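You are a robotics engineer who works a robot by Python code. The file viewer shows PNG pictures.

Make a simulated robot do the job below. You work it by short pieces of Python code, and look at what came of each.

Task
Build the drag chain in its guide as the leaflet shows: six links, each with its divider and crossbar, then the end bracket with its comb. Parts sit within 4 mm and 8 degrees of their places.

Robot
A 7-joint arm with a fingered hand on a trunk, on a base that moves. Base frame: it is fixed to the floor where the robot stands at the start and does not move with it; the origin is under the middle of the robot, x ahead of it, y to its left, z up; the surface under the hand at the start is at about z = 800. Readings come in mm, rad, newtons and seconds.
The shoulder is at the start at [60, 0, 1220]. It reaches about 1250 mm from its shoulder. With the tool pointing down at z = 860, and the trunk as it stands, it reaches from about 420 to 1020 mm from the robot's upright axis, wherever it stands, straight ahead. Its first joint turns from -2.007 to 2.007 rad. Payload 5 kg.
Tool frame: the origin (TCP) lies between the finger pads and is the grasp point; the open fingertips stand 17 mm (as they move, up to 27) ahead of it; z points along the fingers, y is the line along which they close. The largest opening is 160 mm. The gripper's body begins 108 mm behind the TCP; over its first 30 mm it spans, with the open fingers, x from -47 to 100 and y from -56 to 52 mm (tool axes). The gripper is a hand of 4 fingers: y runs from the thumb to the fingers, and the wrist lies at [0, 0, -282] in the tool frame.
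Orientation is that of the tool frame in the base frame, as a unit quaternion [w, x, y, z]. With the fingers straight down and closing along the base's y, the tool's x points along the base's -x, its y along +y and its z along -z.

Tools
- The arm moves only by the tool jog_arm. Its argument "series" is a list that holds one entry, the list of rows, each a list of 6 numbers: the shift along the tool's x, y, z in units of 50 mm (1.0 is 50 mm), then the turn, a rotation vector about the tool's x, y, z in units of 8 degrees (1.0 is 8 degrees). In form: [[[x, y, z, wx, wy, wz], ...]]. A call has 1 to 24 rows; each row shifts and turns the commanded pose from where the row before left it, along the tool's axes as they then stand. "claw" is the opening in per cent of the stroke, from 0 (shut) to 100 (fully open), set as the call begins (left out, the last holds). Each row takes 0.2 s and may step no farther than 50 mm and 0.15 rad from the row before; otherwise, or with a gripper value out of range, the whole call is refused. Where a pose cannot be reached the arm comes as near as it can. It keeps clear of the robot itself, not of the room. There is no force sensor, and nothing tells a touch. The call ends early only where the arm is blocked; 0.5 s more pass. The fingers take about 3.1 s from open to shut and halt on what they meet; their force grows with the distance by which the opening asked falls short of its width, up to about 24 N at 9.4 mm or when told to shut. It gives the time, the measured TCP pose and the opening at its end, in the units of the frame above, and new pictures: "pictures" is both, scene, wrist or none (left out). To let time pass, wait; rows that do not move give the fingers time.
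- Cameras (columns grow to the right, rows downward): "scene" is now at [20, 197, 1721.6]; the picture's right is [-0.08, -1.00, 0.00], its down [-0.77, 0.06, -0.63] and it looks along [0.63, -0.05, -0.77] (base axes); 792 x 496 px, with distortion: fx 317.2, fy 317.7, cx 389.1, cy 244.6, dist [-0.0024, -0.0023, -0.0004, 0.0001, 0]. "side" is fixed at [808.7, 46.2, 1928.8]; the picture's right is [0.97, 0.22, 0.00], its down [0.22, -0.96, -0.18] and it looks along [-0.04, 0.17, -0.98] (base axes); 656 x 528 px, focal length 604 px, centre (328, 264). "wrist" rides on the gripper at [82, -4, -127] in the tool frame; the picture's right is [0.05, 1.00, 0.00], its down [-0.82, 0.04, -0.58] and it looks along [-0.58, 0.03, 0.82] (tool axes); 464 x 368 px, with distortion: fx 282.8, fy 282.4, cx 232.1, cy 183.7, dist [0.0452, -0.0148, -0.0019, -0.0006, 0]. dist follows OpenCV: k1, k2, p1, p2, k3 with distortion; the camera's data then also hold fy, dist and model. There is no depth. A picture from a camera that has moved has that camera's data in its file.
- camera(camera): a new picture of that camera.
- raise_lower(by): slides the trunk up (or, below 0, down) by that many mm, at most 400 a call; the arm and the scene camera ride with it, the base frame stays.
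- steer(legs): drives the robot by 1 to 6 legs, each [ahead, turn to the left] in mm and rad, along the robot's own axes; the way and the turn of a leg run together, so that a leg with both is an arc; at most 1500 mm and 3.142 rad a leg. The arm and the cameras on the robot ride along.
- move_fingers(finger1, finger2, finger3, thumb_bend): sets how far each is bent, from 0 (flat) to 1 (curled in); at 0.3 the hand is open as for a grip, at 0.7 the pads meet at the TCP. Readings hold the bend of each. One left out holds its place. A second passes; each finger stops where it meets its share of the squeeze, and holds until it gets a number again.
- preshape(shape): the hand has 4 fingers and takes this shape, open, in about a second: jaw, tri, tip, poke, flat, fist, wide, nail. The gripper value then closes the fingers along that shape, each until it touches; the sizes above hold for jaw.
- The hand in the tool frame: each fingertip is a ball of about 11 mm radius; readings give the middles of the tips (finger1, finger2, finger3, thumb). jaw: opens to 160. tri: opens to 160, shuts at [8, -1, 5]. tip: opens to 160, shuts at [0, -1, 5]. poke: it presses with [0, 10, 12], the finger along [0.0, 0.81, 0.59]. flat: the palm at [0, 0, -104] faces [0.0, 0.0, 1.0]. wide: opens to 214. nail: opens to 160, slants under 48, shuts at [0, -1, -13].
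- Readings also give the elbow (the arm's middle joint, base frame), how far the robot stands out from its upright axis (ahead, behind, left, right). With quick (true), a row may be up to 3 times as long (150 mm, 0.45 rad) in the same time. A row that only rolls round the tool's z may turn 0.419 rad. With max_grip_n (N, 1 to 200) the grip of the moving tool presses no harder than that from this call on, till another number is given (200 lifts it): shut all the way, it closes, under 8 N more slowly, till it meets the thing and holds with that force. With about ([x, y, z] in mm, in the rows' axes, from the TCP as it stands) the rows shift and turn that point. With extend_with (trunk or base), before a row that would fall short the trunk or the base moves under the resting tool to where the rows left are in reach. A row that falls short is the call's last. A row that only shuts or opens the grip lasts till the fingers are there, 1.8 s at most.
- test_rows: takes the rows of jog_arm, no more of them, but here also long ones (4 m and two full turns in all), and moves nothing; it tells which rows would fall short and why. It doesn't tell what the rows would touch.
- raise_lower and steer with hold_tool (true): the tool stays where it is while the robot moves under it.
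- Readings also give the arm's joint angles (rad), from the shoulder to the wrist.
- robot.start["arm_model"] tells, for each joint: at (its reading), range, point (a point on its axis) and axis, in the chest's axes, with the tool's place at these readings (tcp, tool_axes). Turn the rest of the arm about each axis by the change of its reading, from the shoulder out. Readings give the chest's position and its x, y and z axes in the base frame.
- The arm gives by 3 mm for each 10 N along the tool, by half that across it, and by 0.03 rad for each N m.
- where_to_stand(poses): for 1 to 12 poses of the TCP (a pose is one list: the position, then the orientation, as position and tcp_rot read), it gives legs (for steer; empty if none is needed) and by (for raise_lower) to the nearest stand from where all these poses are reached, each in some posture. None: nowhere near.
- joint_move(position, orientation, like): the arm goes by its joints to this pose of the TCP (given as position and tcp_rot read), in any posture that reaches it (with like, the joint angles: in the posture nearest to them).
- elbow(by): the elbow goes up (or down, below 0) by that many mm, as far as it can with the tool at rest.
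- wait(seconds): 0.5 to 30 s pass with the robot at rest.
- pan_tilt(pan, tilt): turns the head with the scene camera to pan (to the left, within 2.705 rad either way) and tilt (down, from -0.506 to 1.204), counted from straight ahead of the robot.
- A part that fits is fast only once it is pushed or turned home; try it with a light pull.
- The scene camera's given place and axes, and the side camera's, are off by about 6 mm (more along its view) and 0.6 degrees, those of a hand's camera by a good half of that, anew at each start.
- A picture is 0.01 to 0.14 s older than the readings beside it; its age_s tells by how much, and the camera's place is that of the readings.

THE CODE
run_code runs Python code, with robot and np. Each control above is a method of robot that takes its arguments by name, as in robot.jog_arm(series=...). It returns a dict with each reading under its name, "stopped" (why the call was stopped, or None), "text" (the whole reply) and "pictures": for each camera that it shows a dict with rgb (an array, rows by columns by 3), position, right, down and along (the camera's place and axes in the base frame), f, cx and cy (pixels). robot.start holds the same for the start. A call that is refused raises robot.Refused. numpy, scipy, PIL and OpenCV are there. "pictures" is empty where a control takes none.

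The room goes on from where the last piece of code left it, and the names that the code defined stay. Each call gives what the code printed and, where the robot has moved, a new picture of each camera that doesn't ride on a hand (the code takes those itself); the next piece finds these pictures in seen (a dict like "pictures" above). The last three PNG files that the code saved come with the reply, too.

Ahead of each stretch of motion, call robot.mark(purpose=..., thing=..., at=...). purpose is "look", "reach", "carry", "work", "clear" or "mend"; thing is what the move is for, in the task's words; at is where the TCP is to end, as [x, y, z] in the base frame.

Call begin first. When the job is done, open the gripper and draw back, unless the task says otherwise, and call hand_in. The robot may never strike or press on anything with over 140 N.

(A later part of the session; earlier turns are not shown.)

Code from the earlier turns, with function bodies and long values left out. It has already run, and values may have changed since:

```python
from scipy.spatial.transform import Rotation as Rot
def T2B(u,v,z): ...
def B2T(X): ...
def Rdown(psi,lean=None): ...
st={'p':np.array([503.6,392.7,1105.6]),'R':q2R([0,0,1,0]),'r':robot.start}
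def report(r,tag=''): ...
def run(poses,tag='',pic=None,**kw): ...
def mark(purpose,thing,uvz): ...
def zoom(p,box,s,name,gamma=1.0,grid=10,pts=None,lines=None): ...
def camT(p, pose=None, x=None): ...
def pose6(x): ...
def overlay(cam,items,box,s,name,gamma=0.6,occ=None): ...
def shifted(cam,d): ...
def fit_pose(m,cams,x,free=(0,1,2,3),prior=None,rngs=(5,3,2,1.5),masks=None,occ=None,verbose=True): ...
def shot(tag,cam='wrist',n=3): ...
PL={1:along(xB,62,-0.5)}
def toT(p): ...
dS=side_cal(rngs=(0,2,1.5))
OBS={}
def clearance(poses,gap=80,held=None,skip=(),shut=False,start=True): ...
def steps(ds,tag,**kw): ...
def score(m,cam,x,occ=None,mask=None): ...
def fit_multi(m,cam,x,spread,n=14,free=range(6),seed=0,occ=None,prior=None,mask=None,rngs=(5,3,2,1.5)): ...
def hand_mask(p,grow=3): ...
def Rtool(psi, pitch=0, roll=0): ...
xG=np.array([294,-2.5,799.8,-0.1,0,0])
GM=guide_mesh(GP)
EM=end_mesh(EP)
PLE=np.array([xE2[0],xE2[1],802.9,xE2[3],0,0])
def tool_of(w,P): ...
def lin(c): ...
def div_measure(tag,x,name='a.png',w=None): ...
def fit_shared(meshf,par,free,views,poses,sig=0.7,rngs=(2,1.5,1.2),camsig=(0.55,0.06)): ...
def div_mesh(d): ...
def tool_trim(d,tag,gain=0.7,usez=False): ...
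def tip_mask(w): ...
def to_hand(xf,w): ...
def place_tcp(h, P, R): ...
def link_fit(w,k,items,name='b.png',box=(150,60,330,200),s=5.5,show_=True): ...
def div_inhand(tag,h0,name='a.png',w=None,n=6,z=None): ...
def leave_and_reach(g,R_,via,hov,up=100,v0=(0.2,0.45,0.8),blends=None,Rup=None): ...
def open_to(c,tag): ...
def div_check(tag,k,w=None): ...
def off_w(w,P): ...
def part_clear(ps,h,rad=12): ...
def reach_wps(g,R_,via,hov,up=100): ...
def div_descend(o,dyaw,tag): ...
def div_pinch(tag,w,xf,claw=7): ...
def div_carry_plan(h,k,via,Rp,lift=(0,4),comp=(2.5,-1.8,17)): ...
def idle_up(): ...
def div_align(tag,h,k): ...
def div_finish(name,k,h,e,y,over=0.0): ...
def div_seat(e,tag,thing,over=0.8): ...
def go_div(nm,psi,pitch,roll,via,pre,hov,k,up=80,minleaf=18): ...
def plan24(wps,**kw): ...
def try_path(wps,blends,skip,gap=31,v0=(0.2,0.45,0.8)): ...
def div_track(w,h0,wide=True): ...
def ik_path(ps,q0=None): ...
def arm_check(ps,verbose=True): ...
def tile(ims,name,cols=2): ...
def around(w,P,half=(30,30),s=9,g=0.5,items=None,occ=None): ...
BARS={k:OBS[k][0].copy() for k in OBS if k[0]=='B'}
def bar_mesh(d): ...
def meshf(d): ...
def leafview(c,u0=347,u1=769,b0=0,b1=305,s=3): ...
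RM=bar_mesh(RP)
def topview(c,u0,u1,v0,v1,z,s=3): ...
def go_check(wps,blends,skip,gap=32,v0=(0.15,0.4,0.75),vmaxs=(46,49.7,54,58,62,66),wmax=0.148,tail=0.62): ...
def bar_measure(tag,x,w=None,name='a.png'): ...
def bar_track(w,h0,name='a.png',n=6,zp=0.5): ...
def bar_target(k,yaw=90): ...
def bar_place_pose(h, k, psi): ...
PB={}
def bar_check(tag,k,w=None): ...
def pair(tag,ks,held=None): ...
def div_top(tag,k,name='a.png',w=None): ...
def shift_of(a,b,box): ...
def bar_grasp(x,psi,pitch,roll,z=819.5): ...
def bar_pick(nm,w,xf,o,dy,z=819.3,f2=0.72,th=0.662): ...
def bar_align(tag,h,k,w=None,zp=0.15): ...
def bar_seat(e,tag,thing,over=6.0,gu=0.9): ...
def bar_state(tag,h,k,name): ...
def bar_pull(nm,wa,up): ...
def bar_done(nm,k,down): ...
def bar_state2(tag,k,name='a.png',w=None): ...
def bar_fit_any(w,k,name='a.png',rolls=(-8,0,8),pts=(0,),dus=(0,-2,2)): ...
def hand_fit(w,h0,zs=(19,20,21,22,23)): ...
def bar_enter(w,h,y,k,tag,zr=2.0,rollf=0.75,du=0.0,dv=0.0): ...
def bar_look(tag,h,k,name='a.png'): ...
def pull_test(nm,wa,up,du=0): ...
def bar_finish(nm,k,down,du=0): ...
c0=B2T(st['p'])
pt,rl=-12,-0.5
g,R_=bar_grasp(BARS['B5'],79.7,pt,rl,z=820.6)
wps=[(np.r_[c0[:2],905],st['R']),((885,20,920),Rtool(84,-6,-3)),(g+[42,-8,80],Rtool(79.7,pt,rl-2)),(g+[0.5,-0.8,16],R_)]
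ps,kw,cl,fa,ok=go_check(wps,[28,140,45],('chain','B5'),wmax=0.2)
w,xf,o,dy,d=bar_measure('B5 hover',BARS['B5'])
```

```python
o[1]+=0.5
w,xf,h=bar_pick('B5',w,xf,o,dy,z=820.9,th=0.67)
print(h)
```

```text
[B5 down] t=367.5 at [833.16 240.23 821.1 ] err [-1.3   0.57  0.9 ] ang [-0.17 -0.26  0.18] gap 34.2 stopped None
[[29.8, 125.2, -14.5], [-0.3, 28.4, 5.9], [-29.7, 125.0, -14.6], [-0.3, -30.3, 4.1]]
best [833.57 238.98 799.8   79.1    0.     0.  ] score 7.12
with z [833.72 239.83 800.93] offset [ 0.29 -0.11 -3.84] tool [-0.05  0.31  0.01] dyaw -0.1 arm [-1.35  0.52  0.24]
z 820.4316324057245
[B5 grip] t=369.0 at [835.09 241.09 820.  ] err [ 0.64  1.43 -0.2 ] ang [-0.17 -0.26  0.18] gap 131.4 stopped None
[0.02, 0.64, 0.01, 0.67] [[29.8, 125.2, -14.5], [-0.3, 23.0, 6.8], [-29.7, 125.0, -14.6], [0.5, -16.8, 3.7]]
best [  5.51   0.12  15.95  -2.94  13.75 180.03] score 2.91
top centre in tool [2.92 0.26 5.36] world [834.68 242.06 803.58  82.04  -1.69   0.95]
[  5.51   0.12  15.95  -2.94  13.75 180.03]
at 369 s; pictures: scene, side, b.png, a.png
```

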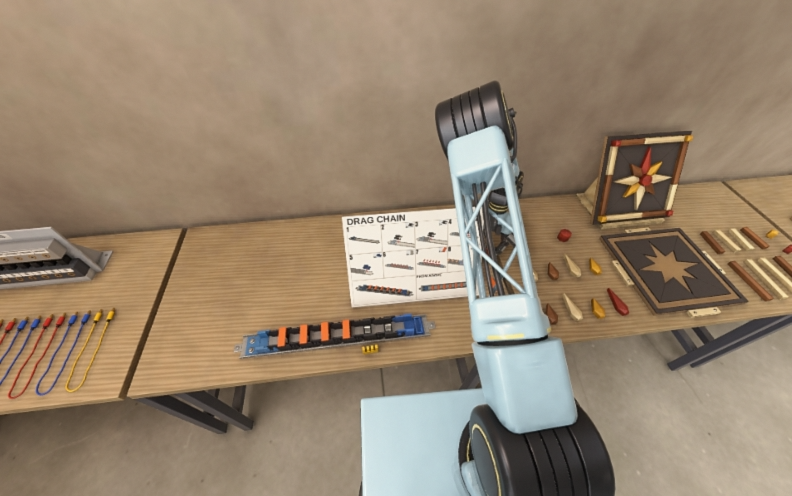

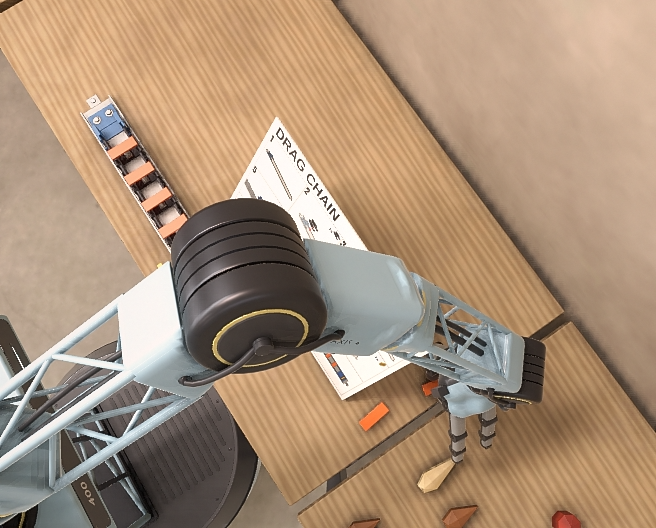

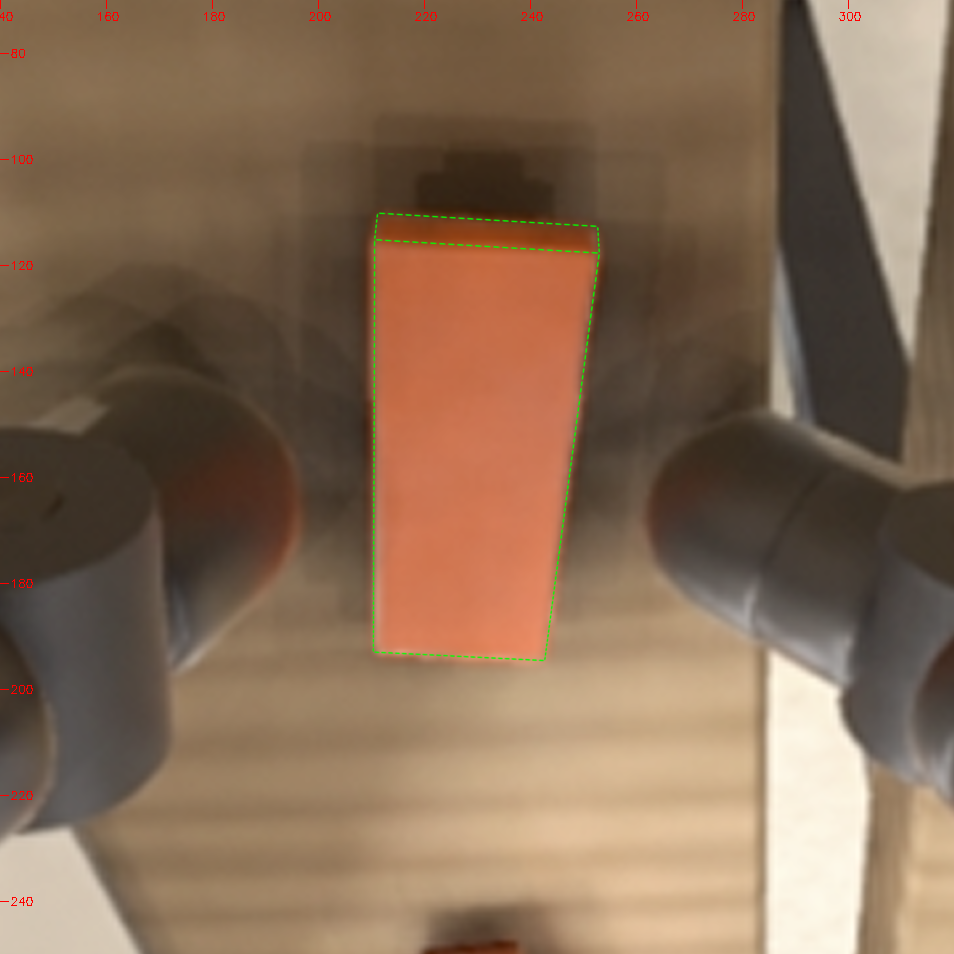

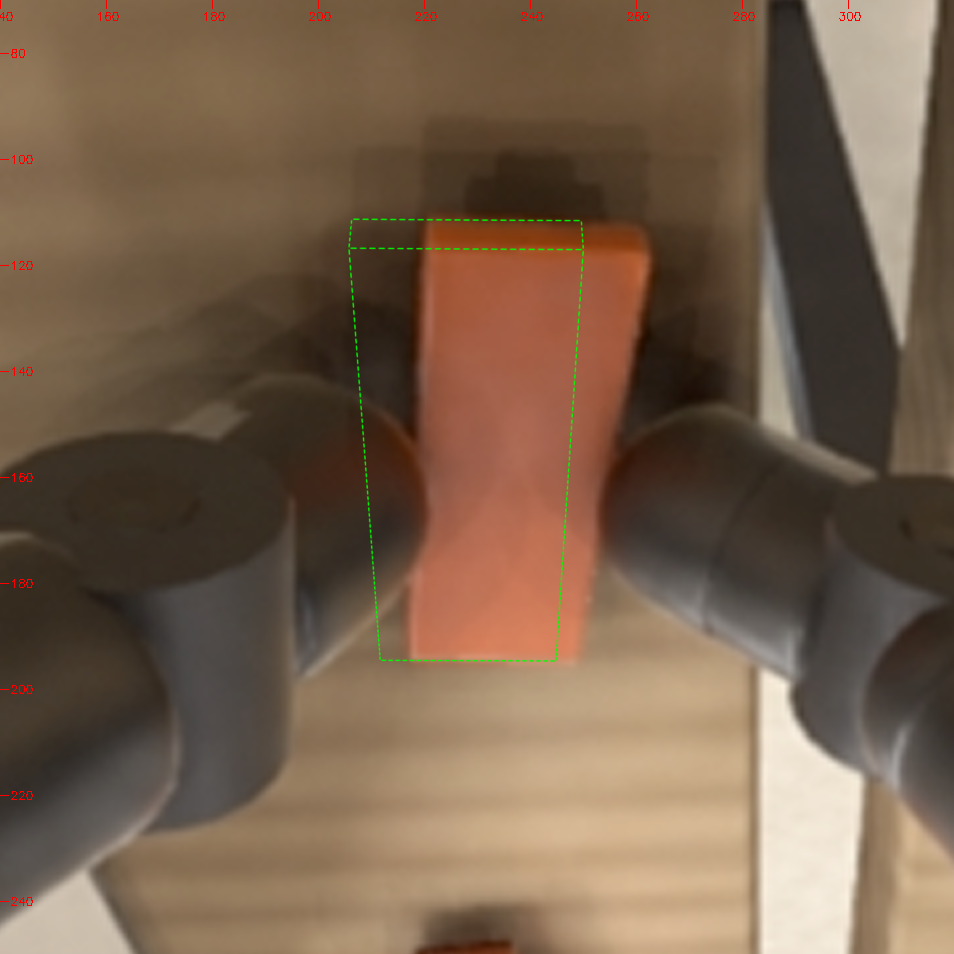

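```python
r=robot.move_fingers(finger2=0.72,thumb_bend=0.672);report(r,'B5 grip2');print(r['bend'],r['fingertips'])
w=shot('B5 grip2');ft=r['fingertips'];h0=to_hand(xf+[0,0,0.5,0,0,0],w);h0[1]=(ft[1][1]+ft[3][1])/2+1.7
h=bar_track(w,h0);print(h)
```

```text
[B5 grip2] t=371.0 at [833.09 240.3  820.8 ] err [-1.37  0.64  0.6 ] ang [-0.18 -0.27  0.07] gap 134.3 stopped None
[0.02, 0.65, 0.01, 0.67] [[29.8, 125.2, -14.5], [0.1, 19.6, 7.6], [-29.7, 125.0, -14.6], [0.6, -20.0, 4.8]]
best [  4.36   2.34  18.39   0.59  12.64 176.33] score 6.28
top centre in tool [1.99 1.62 7.78] world [835.29 240.37 801.92  78.52  -0.56  -3.48]
[  4.36   2.34  18.39   0.59  12.64 176.33]
at 371 s; pictures: scene, side, a.png
```

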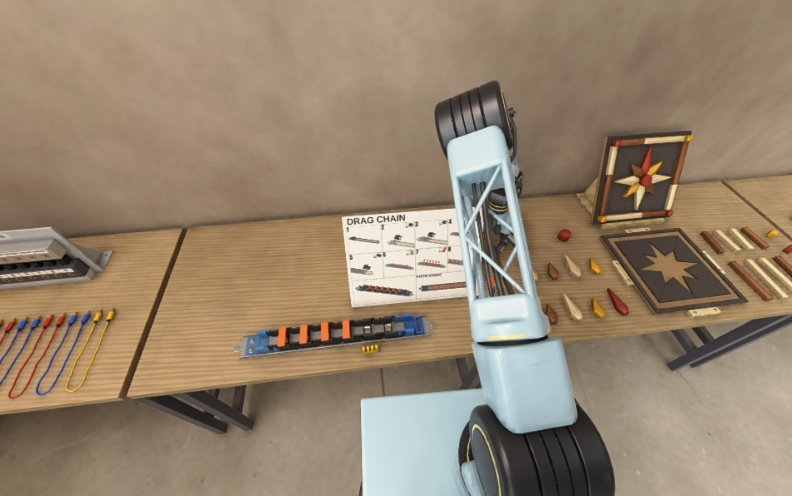

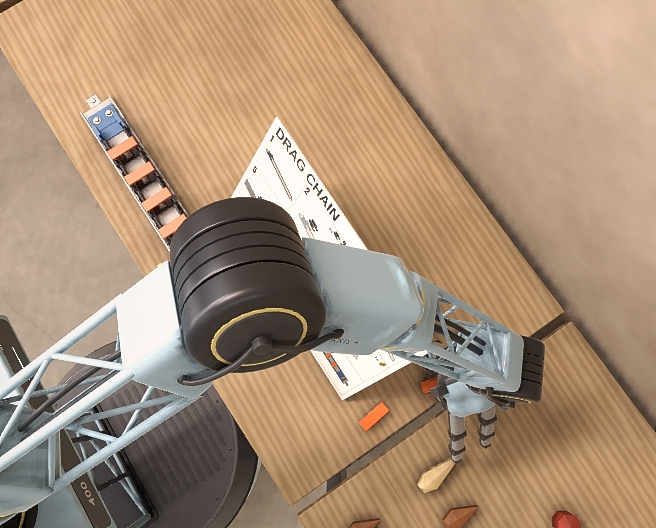

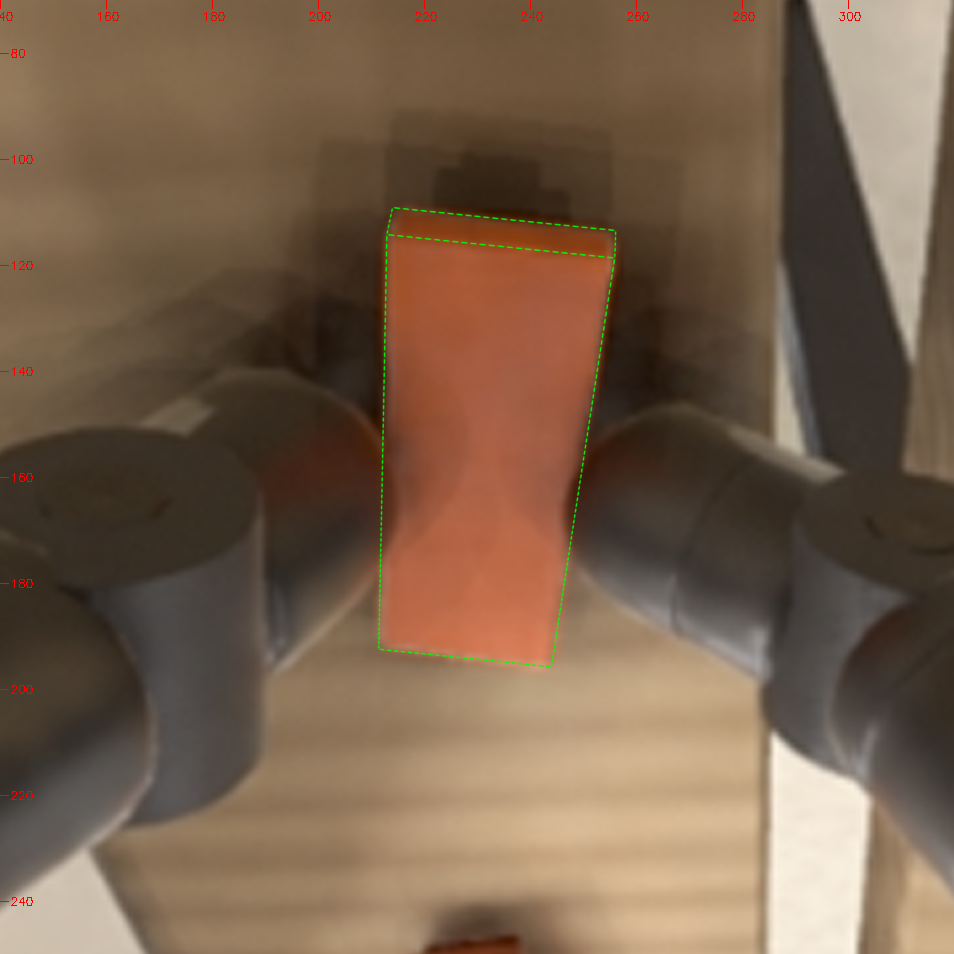

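```python
k=5;hp=h.copy();hp[5]=179;hp[2]=19.5;hp[0]=3.8;tp_,Rp=bar_place_pose(hp,k,90);print(tp_,np.degrees(Rot.from_matrix(Rdown(90).T@Rp).as_rotvec()))
c0=B2T(st['p']);OBS.pop('B5',None)
wps=[(c0+[3,0,22],st['R']),(c0+[42,-10,85],Rtool(79.7,-12,-2)),((885,15,925),Rtool(84,-8,-2)),(tp_+[25,-2,62],Rp),(tp_+[1.0,-1,13],Rp)]
ps,kw,cl,fa,ok=go_check(wps,[12,45,140,40],('chain',),wmax=0.2,gap=20);pc=part_clear(ps,h,30);print('part',pc)
X=np.array([B2T(p+R@h[:3]) for p,R in ps]);print(X[-7:])
assert ok and fa>20 and pc>10 and all(v[0]>6 for k,v in cl.items() if k!='table') and cl['leaflet'][0]>20
mark('carry','crossbar of link 5',tp_);r=run(ps,'B5 carry',**kw);print(r['fingertips'])
w,h,y,e=bar_align('B5 over 5',h,5,zp=2)
```

```text
[387.75  -1.66 852.1 ] [  1.06 -12.63  -0.7 ]
22 vmax 46 {'leaflet': (35.6, 1, [0.0, 0.0, -229.0]), 'table': (3.2, 0, [0.0, 20.0, 6.0]), 'cream': (7.8, 0, [-30.0, 124.0, -14.0])}
forearm (38.7, 0) end q [-0.81  0.72 -0.38  2.24  0.75  0.54  1.3 ] margin [1.14 0.9  1.97 0.2  2.12 1.06 1.69] min|j6| 0.53 max step [0.09 0.07 0.05 0.13 0.05 0.09 0.09] elbow [ 361. -115. 1568.]
every row is in reach
part 71.51142399139084
[[485.01  -0.44 896.78]
 [439.23  -2.32 894.39]
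 [402.39  -2.87 869.23]
 [394.88  -2.58 854.68]
 [392.15  -2.47 849.09]
 [391.11  -2.43 846.97]
 [390.71  -2.41 846.16]]
[B5 carry] t=376.5 at [388.71  -3.21 865.5 ] err [-0.03 -0.54  0.4 ] ang [0.08 0.   0.07] gap 132.6 stopped None
[[29.8, 125.2, -14.5], [0.6, 16.5, 6.0], [-29.7, 125.0, -14.6], [-0.5, -17.5, 3.5]]
best [  5.61   1.62  18.67   1.94  12.14 181.48] score 5.09
top centre in tool [3.31 1.82 8.02] world [390.09  -2.21 845.75  88.64   0.55   2.19]
link 5 [390.5   -1.54 802.9    0.     0.     0.  ] with z [390.36  -1.44 803.17  -0.24   0.     0.  ] score 4.90
bar - place [-0.01 -0.71 13.08 -1.12  0.55  2.19] arm [ 0.13 -0.94  0.12]
at 376 s; pictures: scene, side, a.png, b.png
```

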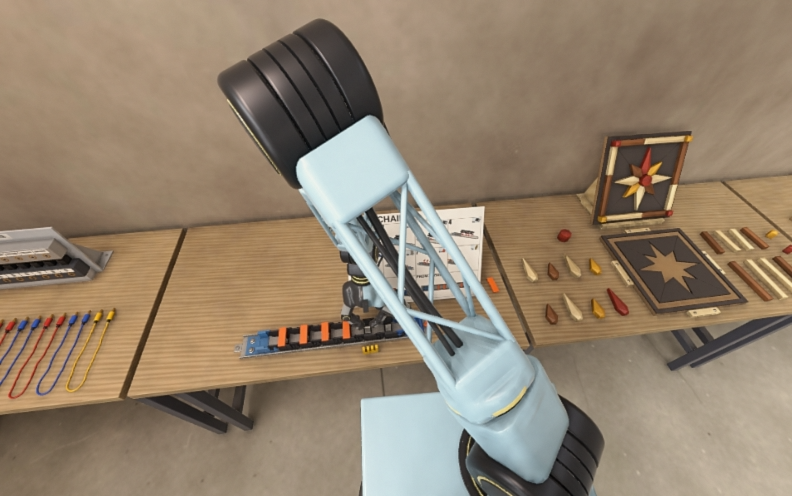

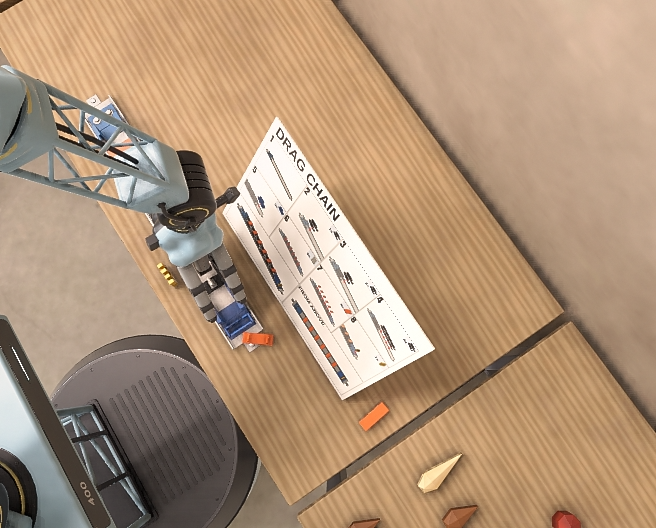

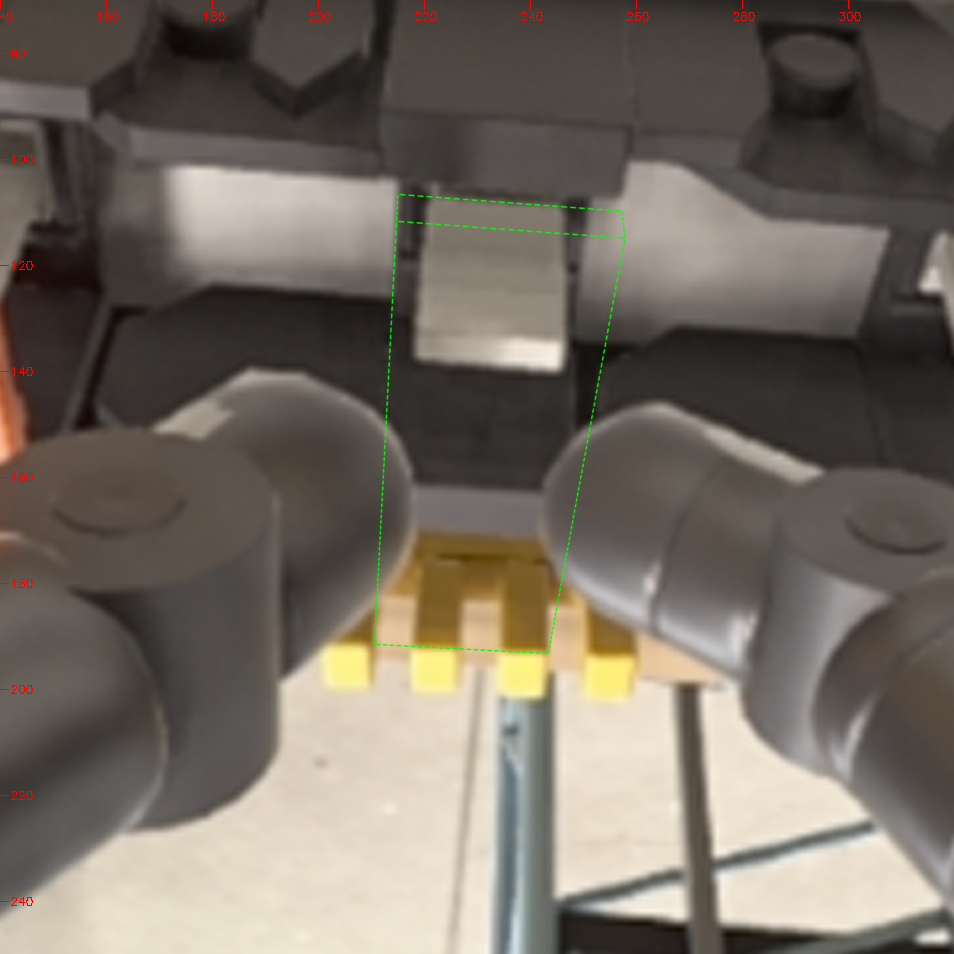

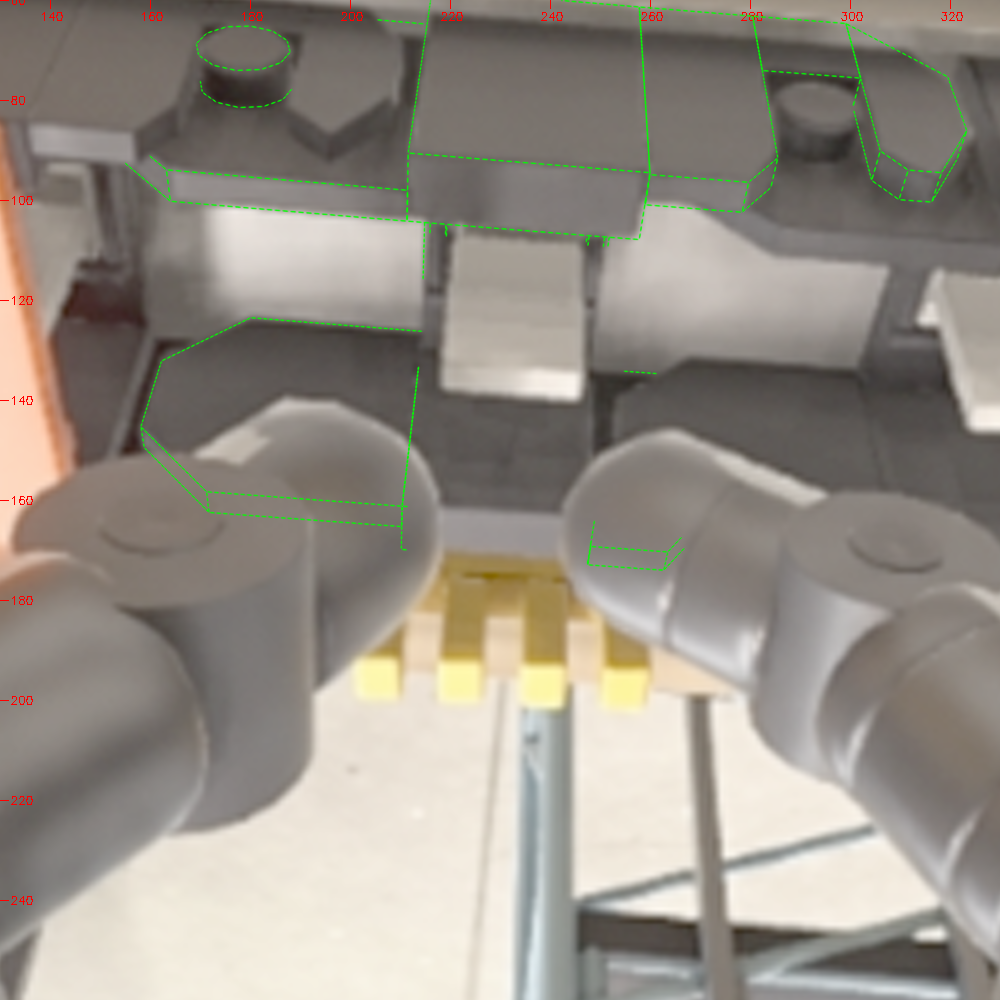

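```python
sd=shot('side drop','side',n=6);sn=shot('scene drop','scene',n=6);wr=shot('wrist drop')
zoom(sd,(215,290,305,375),11,'a.png',0.8);zoom(sn,(390,295,470,355),12,'b.png',0.8);zoom(wr,(0,0,464,368),2.3,'c.png',0.6)
print(dS,xG,PLE)
```

```text
[ 0.33 -0.17  4.09 -0.22 -0.11 -0.19] [294.   -2.5 799.8  -0.1   0.    0. ] [515.69  -1.47 802.9   -0.13   0.     0.  ]
at 376 s; pictures: a.png, b.png, c.png
```

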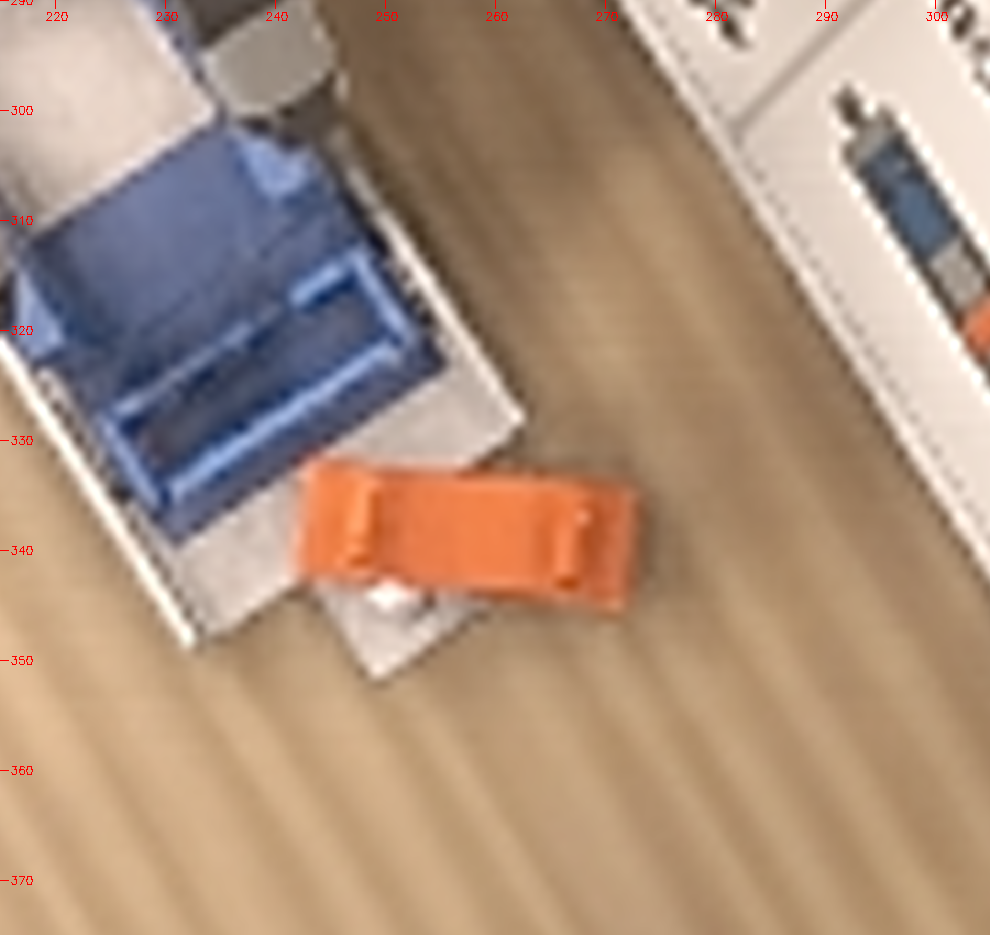

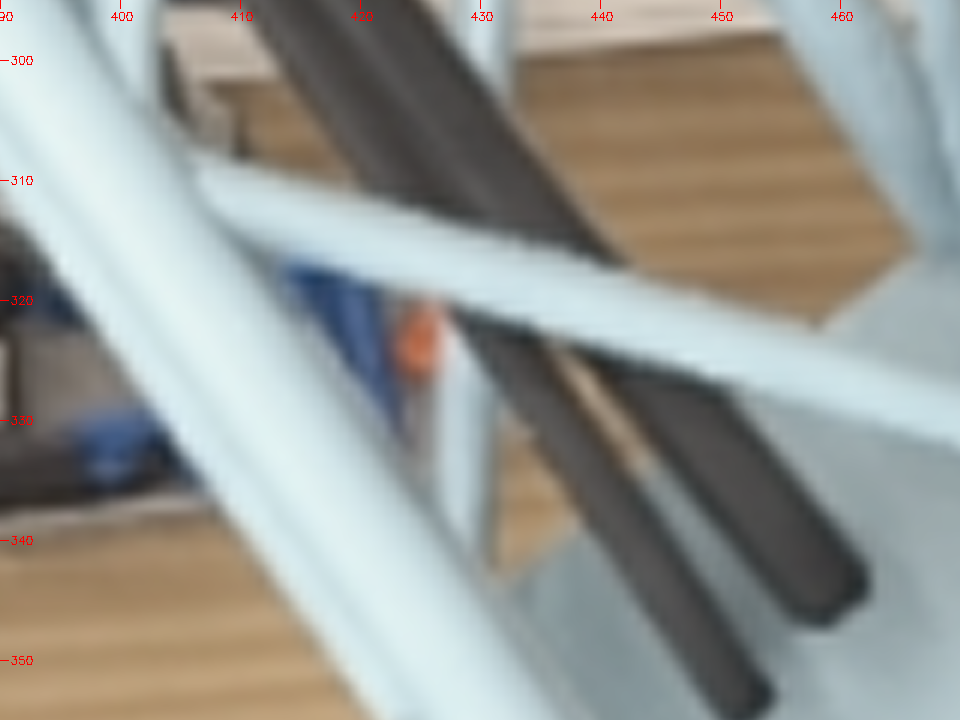

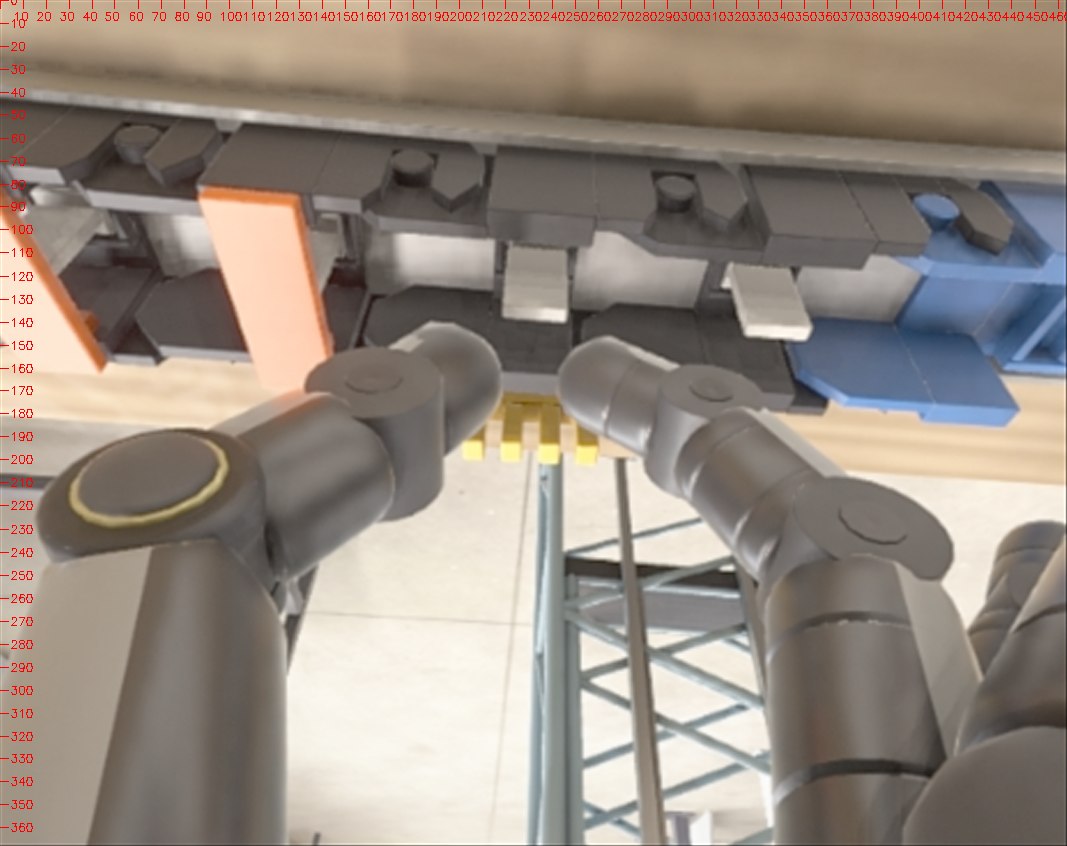

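```python
sc=shifted(toT(sd),dS)
best=None
for z in(812,816):
    x0=np.array([588,14,z,51,0,180.]);xs=fit_multi(RM,sc,x0,[3,3,0,3,0,0],n=8,free=(0,1,3));print(xs)
xF=xs.copy();overlay(sc,[(RM,xF,(0,255,0)),(EM,PLE,(255,255,0)),(GM,xG,(0,255,255))],(215,290,305,375),11,'a.png',0.8)
OBS['fallen']=(np.array([xF[0],xF[1],799.8,xF[3],0,0]),(30,12),20)
g,R_=bar_grasp(BARS['B6'],6.3,-10,0,z=820.6);g6,R6=g,R_
c0=B2T(st['p'])
wps=[(c0+[6,0,32],Rtool(88,-11,0)),((592,8,895),Rtool(52,-6,0))]
ps,kw,cl,fa,ok=go_check(wps,[25],(),wmax=0.148,gap=70)
```

```text
best [585.26  13.   812.    51.36   0.   180.  ] score 6.91
[585.26  13.   812.    51.36   0.   180.  ]
best [585.66  13.23 816.    51.39   0.   180.  ] score 6.90
[585.66  13.23 816.    51.39   0.   180.  ]
11 vmax 46 {'leaflet': (48.3, 0, [84.0, -4.0, -135.0]), 'chain': (8.6, 0, [0.0, 46.0, 6.0])}
forearm (139.8, 0) end q [-0.48  0.62 -0.52  2.42  0.98  0.43  1.27] margin [1.11 0.94 2.05 0.14 1.88 1.45 1.64] min|j6| 0.43 max step [0.08 0.03 0.03 0.04 0.05 0.03 0.04] elbow [ 481.  -87. 1604.]
every row is in reach
at 376 s; pictures: scene, side, a.png
```

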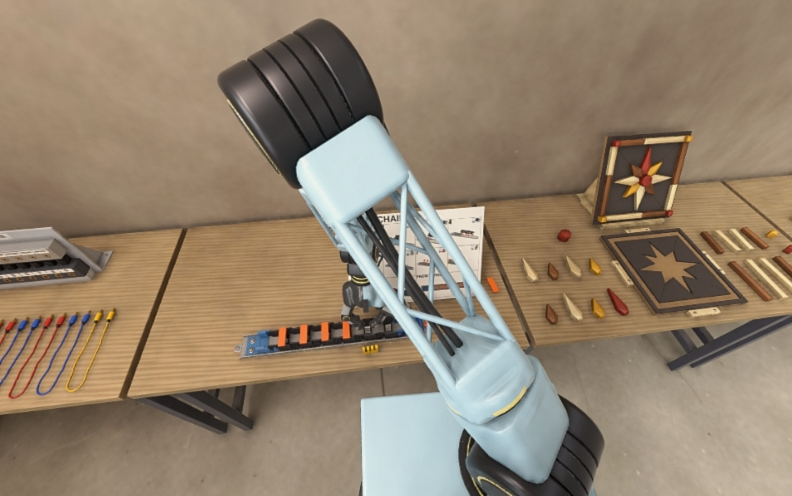

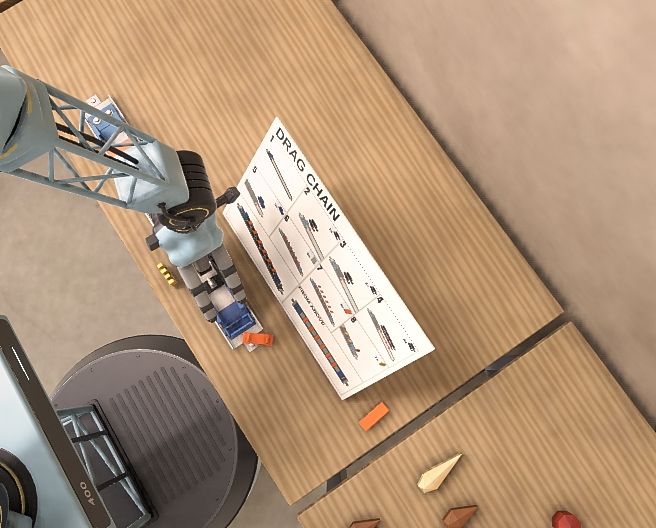

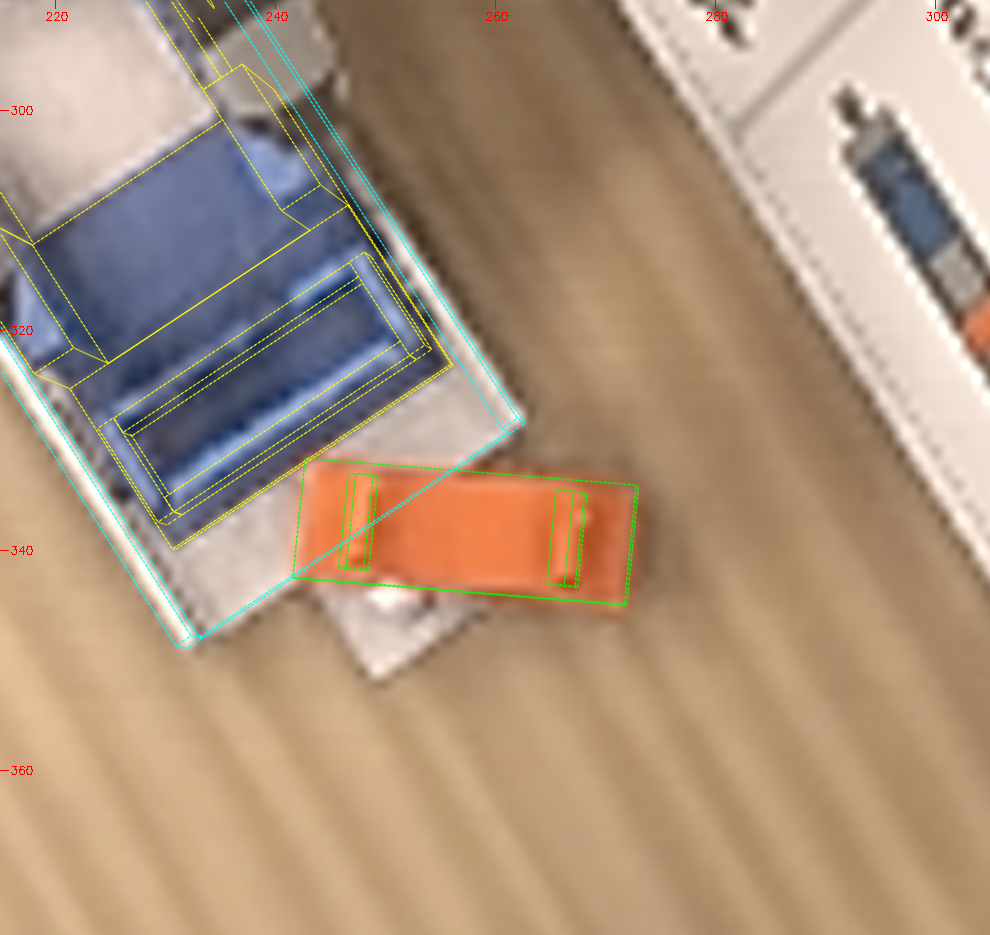

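```python
wps=[(c0+[6,0,32],Rtool(88,-11,0)),((520,0,897),Rtool(64,-8,0)),((584,10,878),Rtool(51,-6,0))]
ps,kw,cl,fa,ok=go_check(wps,[25,40],(),wmax=0.148,gap=70)
assert ok and fa>20 and cl['leaflet'][0]>20
mark('reach','crossbar of link 5',g6);r=run(ps,'pass fallen',claw=44,**kw);print(r['fingertips'])
wF=shot('fallen');c=camT(wF)
x1=fit_multi(RM,c,[585.4,13.1,813.7,51.4,0,180],[1,1,0,1,0,0],free=(0,1,3),n=6,mask=hand_mask(wF,1),rngs=(4,2.5,1.5,1.2))
x2=fit_pose(RM,[c],x1,free=range(6),prior=[3,3,3,5,5,5],masks=[hand_mask(wF,1)],rngs=(2,1.5,1.2),verbose=False);print(x2)
overlay(c,[(RM,x2,(0,255,0))],(150,40,310,190),6.5,'a.png',0.7);zoom(wF,(60,0,400,260),3.2,'b.png',0.7)
```

```text
11 vmax 46 {'leaflet': (48.3, 0, [84.0, -4.0, -135.0]), 'chain': (8.6, 0, [0.0, 46.0, 6.0])}
forearm (139.9, 0) end q [-0.46  0.65 -0.47  2.41  1.04  0.4   1.25] margin [1.1  0.94 2.08 0.15 1.82 1.45 1.64] min|j6| 0.40 max step [0.09 0.03 0.03 0.04 0.07 0.03 0.04] elbow [ 481.  -73. 1592.]
every row is in reach
[pass fallen] t=378.9 at [582.19  10.07 877.5 ] err [-1.81  0.07 -0.5 ] ang [-0.26  0.02  0.03] gap 69.3 stopped None
[[29.8, 125.2, -14.5], [0.0, 44.6, 5.8], [-29.7, 125.0, -14.6], [0.2, -47.5, 4.3]]
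best [585.35  11.72 813.7   50.79   0.   180.  ] score 6.55
[584.25  10.84 809.52  50.99  -0.15 177.79]
at 379 s; pictures: scene, side, a.png, b.png
```

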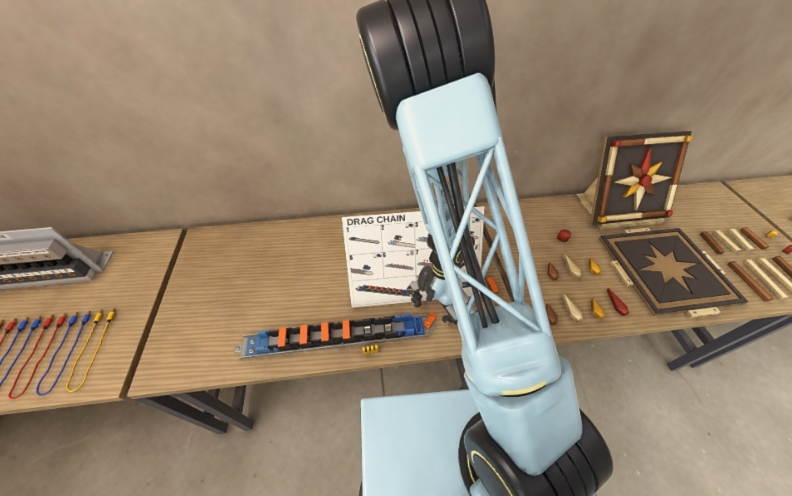

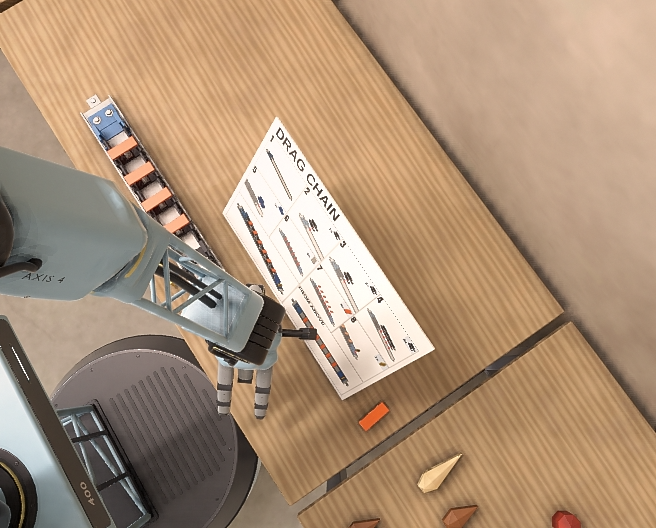

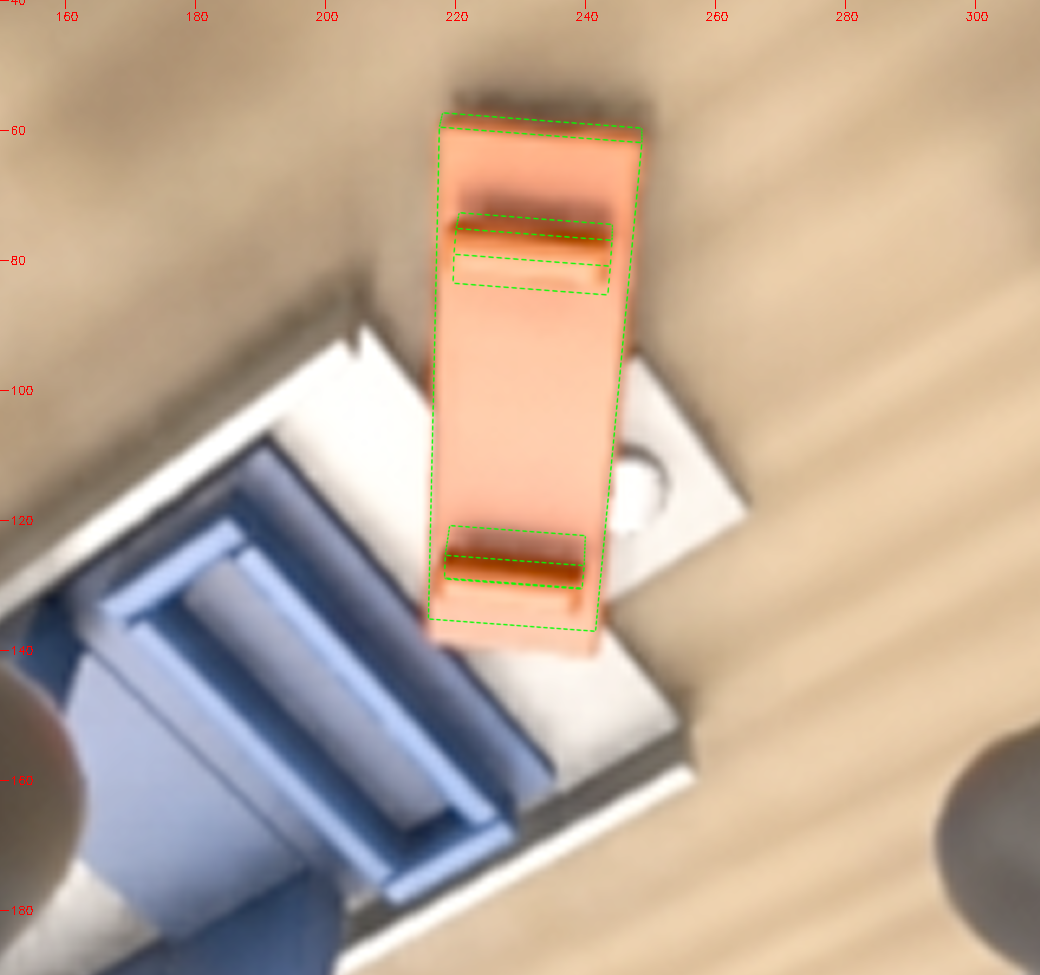

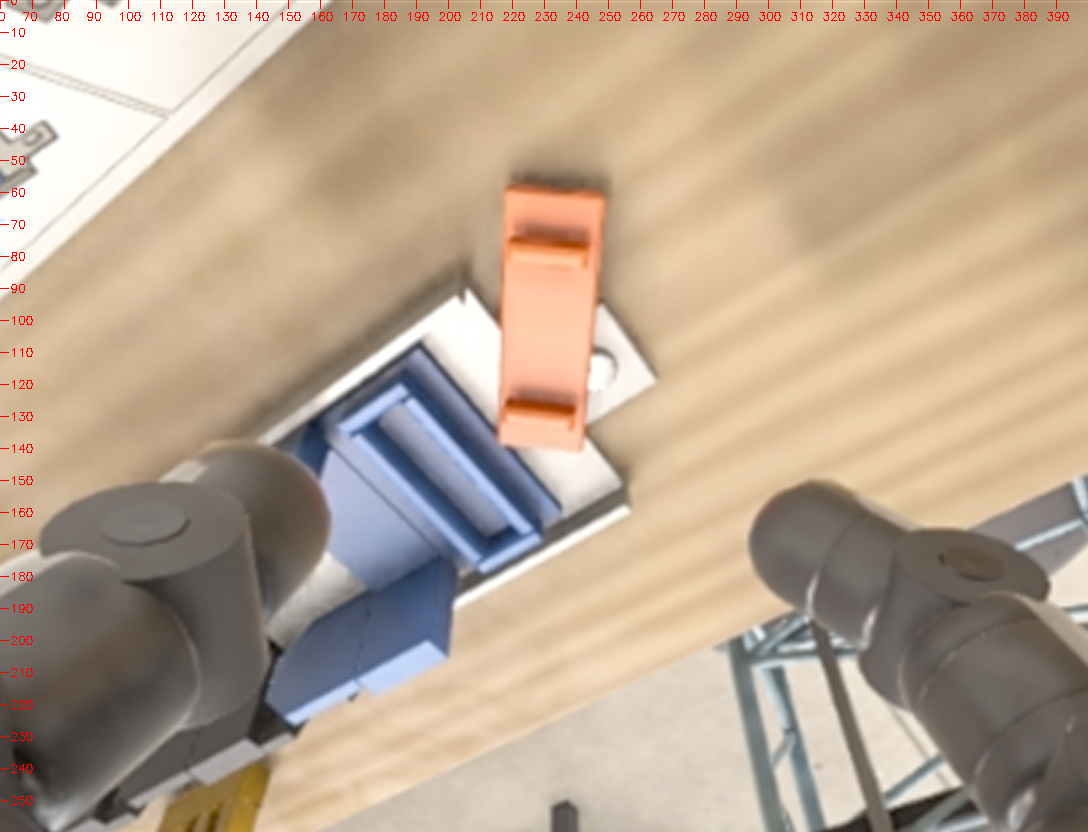

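```python
mk=hand_mask(wF,1);res=[]
for pt in(4,8,12,16):
  for z in(812,815,818):
    for rl in(174,180,186):
      x0=np.array([585.4+(z-814)*0.3+pt*0.1,11.7+(z-814)*0.4+pt*0.12,z,51,pt,rl])
      y_=fit_pose(RM,[c],x0,free=range(6),prior=[3,3,3,5,5,6],masks=[mk],rngs=(3,2,1.5,1.2),verbose=False);res.append((score(RM,c,y_,None,mk),y_))
res.sort(key=lambda a:-a[0])
for s_,y_ in res[:8]:
    t,R=pose6(y_);print('%.2f'%s_,y_,'corner z',(t+np.array([[28,10,10.9],[28,-10,10.9],[-28,10,10.9],[-28,-10,10.9]])@R.T)[:,2])
xF=res[0][1];overlay(c,[(RM,xF,(0,255,0)),(EM,PLE,(255,255,0))],(150,40,310,190),6.5,'a.png',0.9)
sn=shot('scene fallen','scene',n=6);zoom(sn,(400,300,460,345),16,'b.png',0.8)
```

```text
7.14 [584.59  11.63 811.9   51.19   7.49 175.4 ] corner z [798.27 796.68 805.57 803.98]
7.14 [584.58  11.67 812.08  51.19   7.11 175.27] corner z [798.65 797.02 805.58 803.95]
7.14 [584.67  11.72 812.3   51.2    7.05 175.49] corner z [798.86 797.3  805.73 804.17]
7.14 [584.68  11.74 812.34  51.23   7.08 175.47] corner z [798.89 797.32 805.79 804.22]
7.14 [584.71  11.79 812.71  51.21   6.44 175.5 ] corner z [799.55 797.99 805.83 804.27]
7.14 [584.66  11.66 812.14  51.2    7.27 175.69] corner z [798.56 797.07 805.65 804.16]
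7.14 [584.66  11.75 812.31  51.2    7.   175.37] corner z [798.92 797.31 805.74 804.14]
7.14 [584.7   11.72 812.28  51.2    7.23 175.63] corner z [798.73 797.22 805.78 804.26]
at 379 s; pictures: a.png, b.png
```

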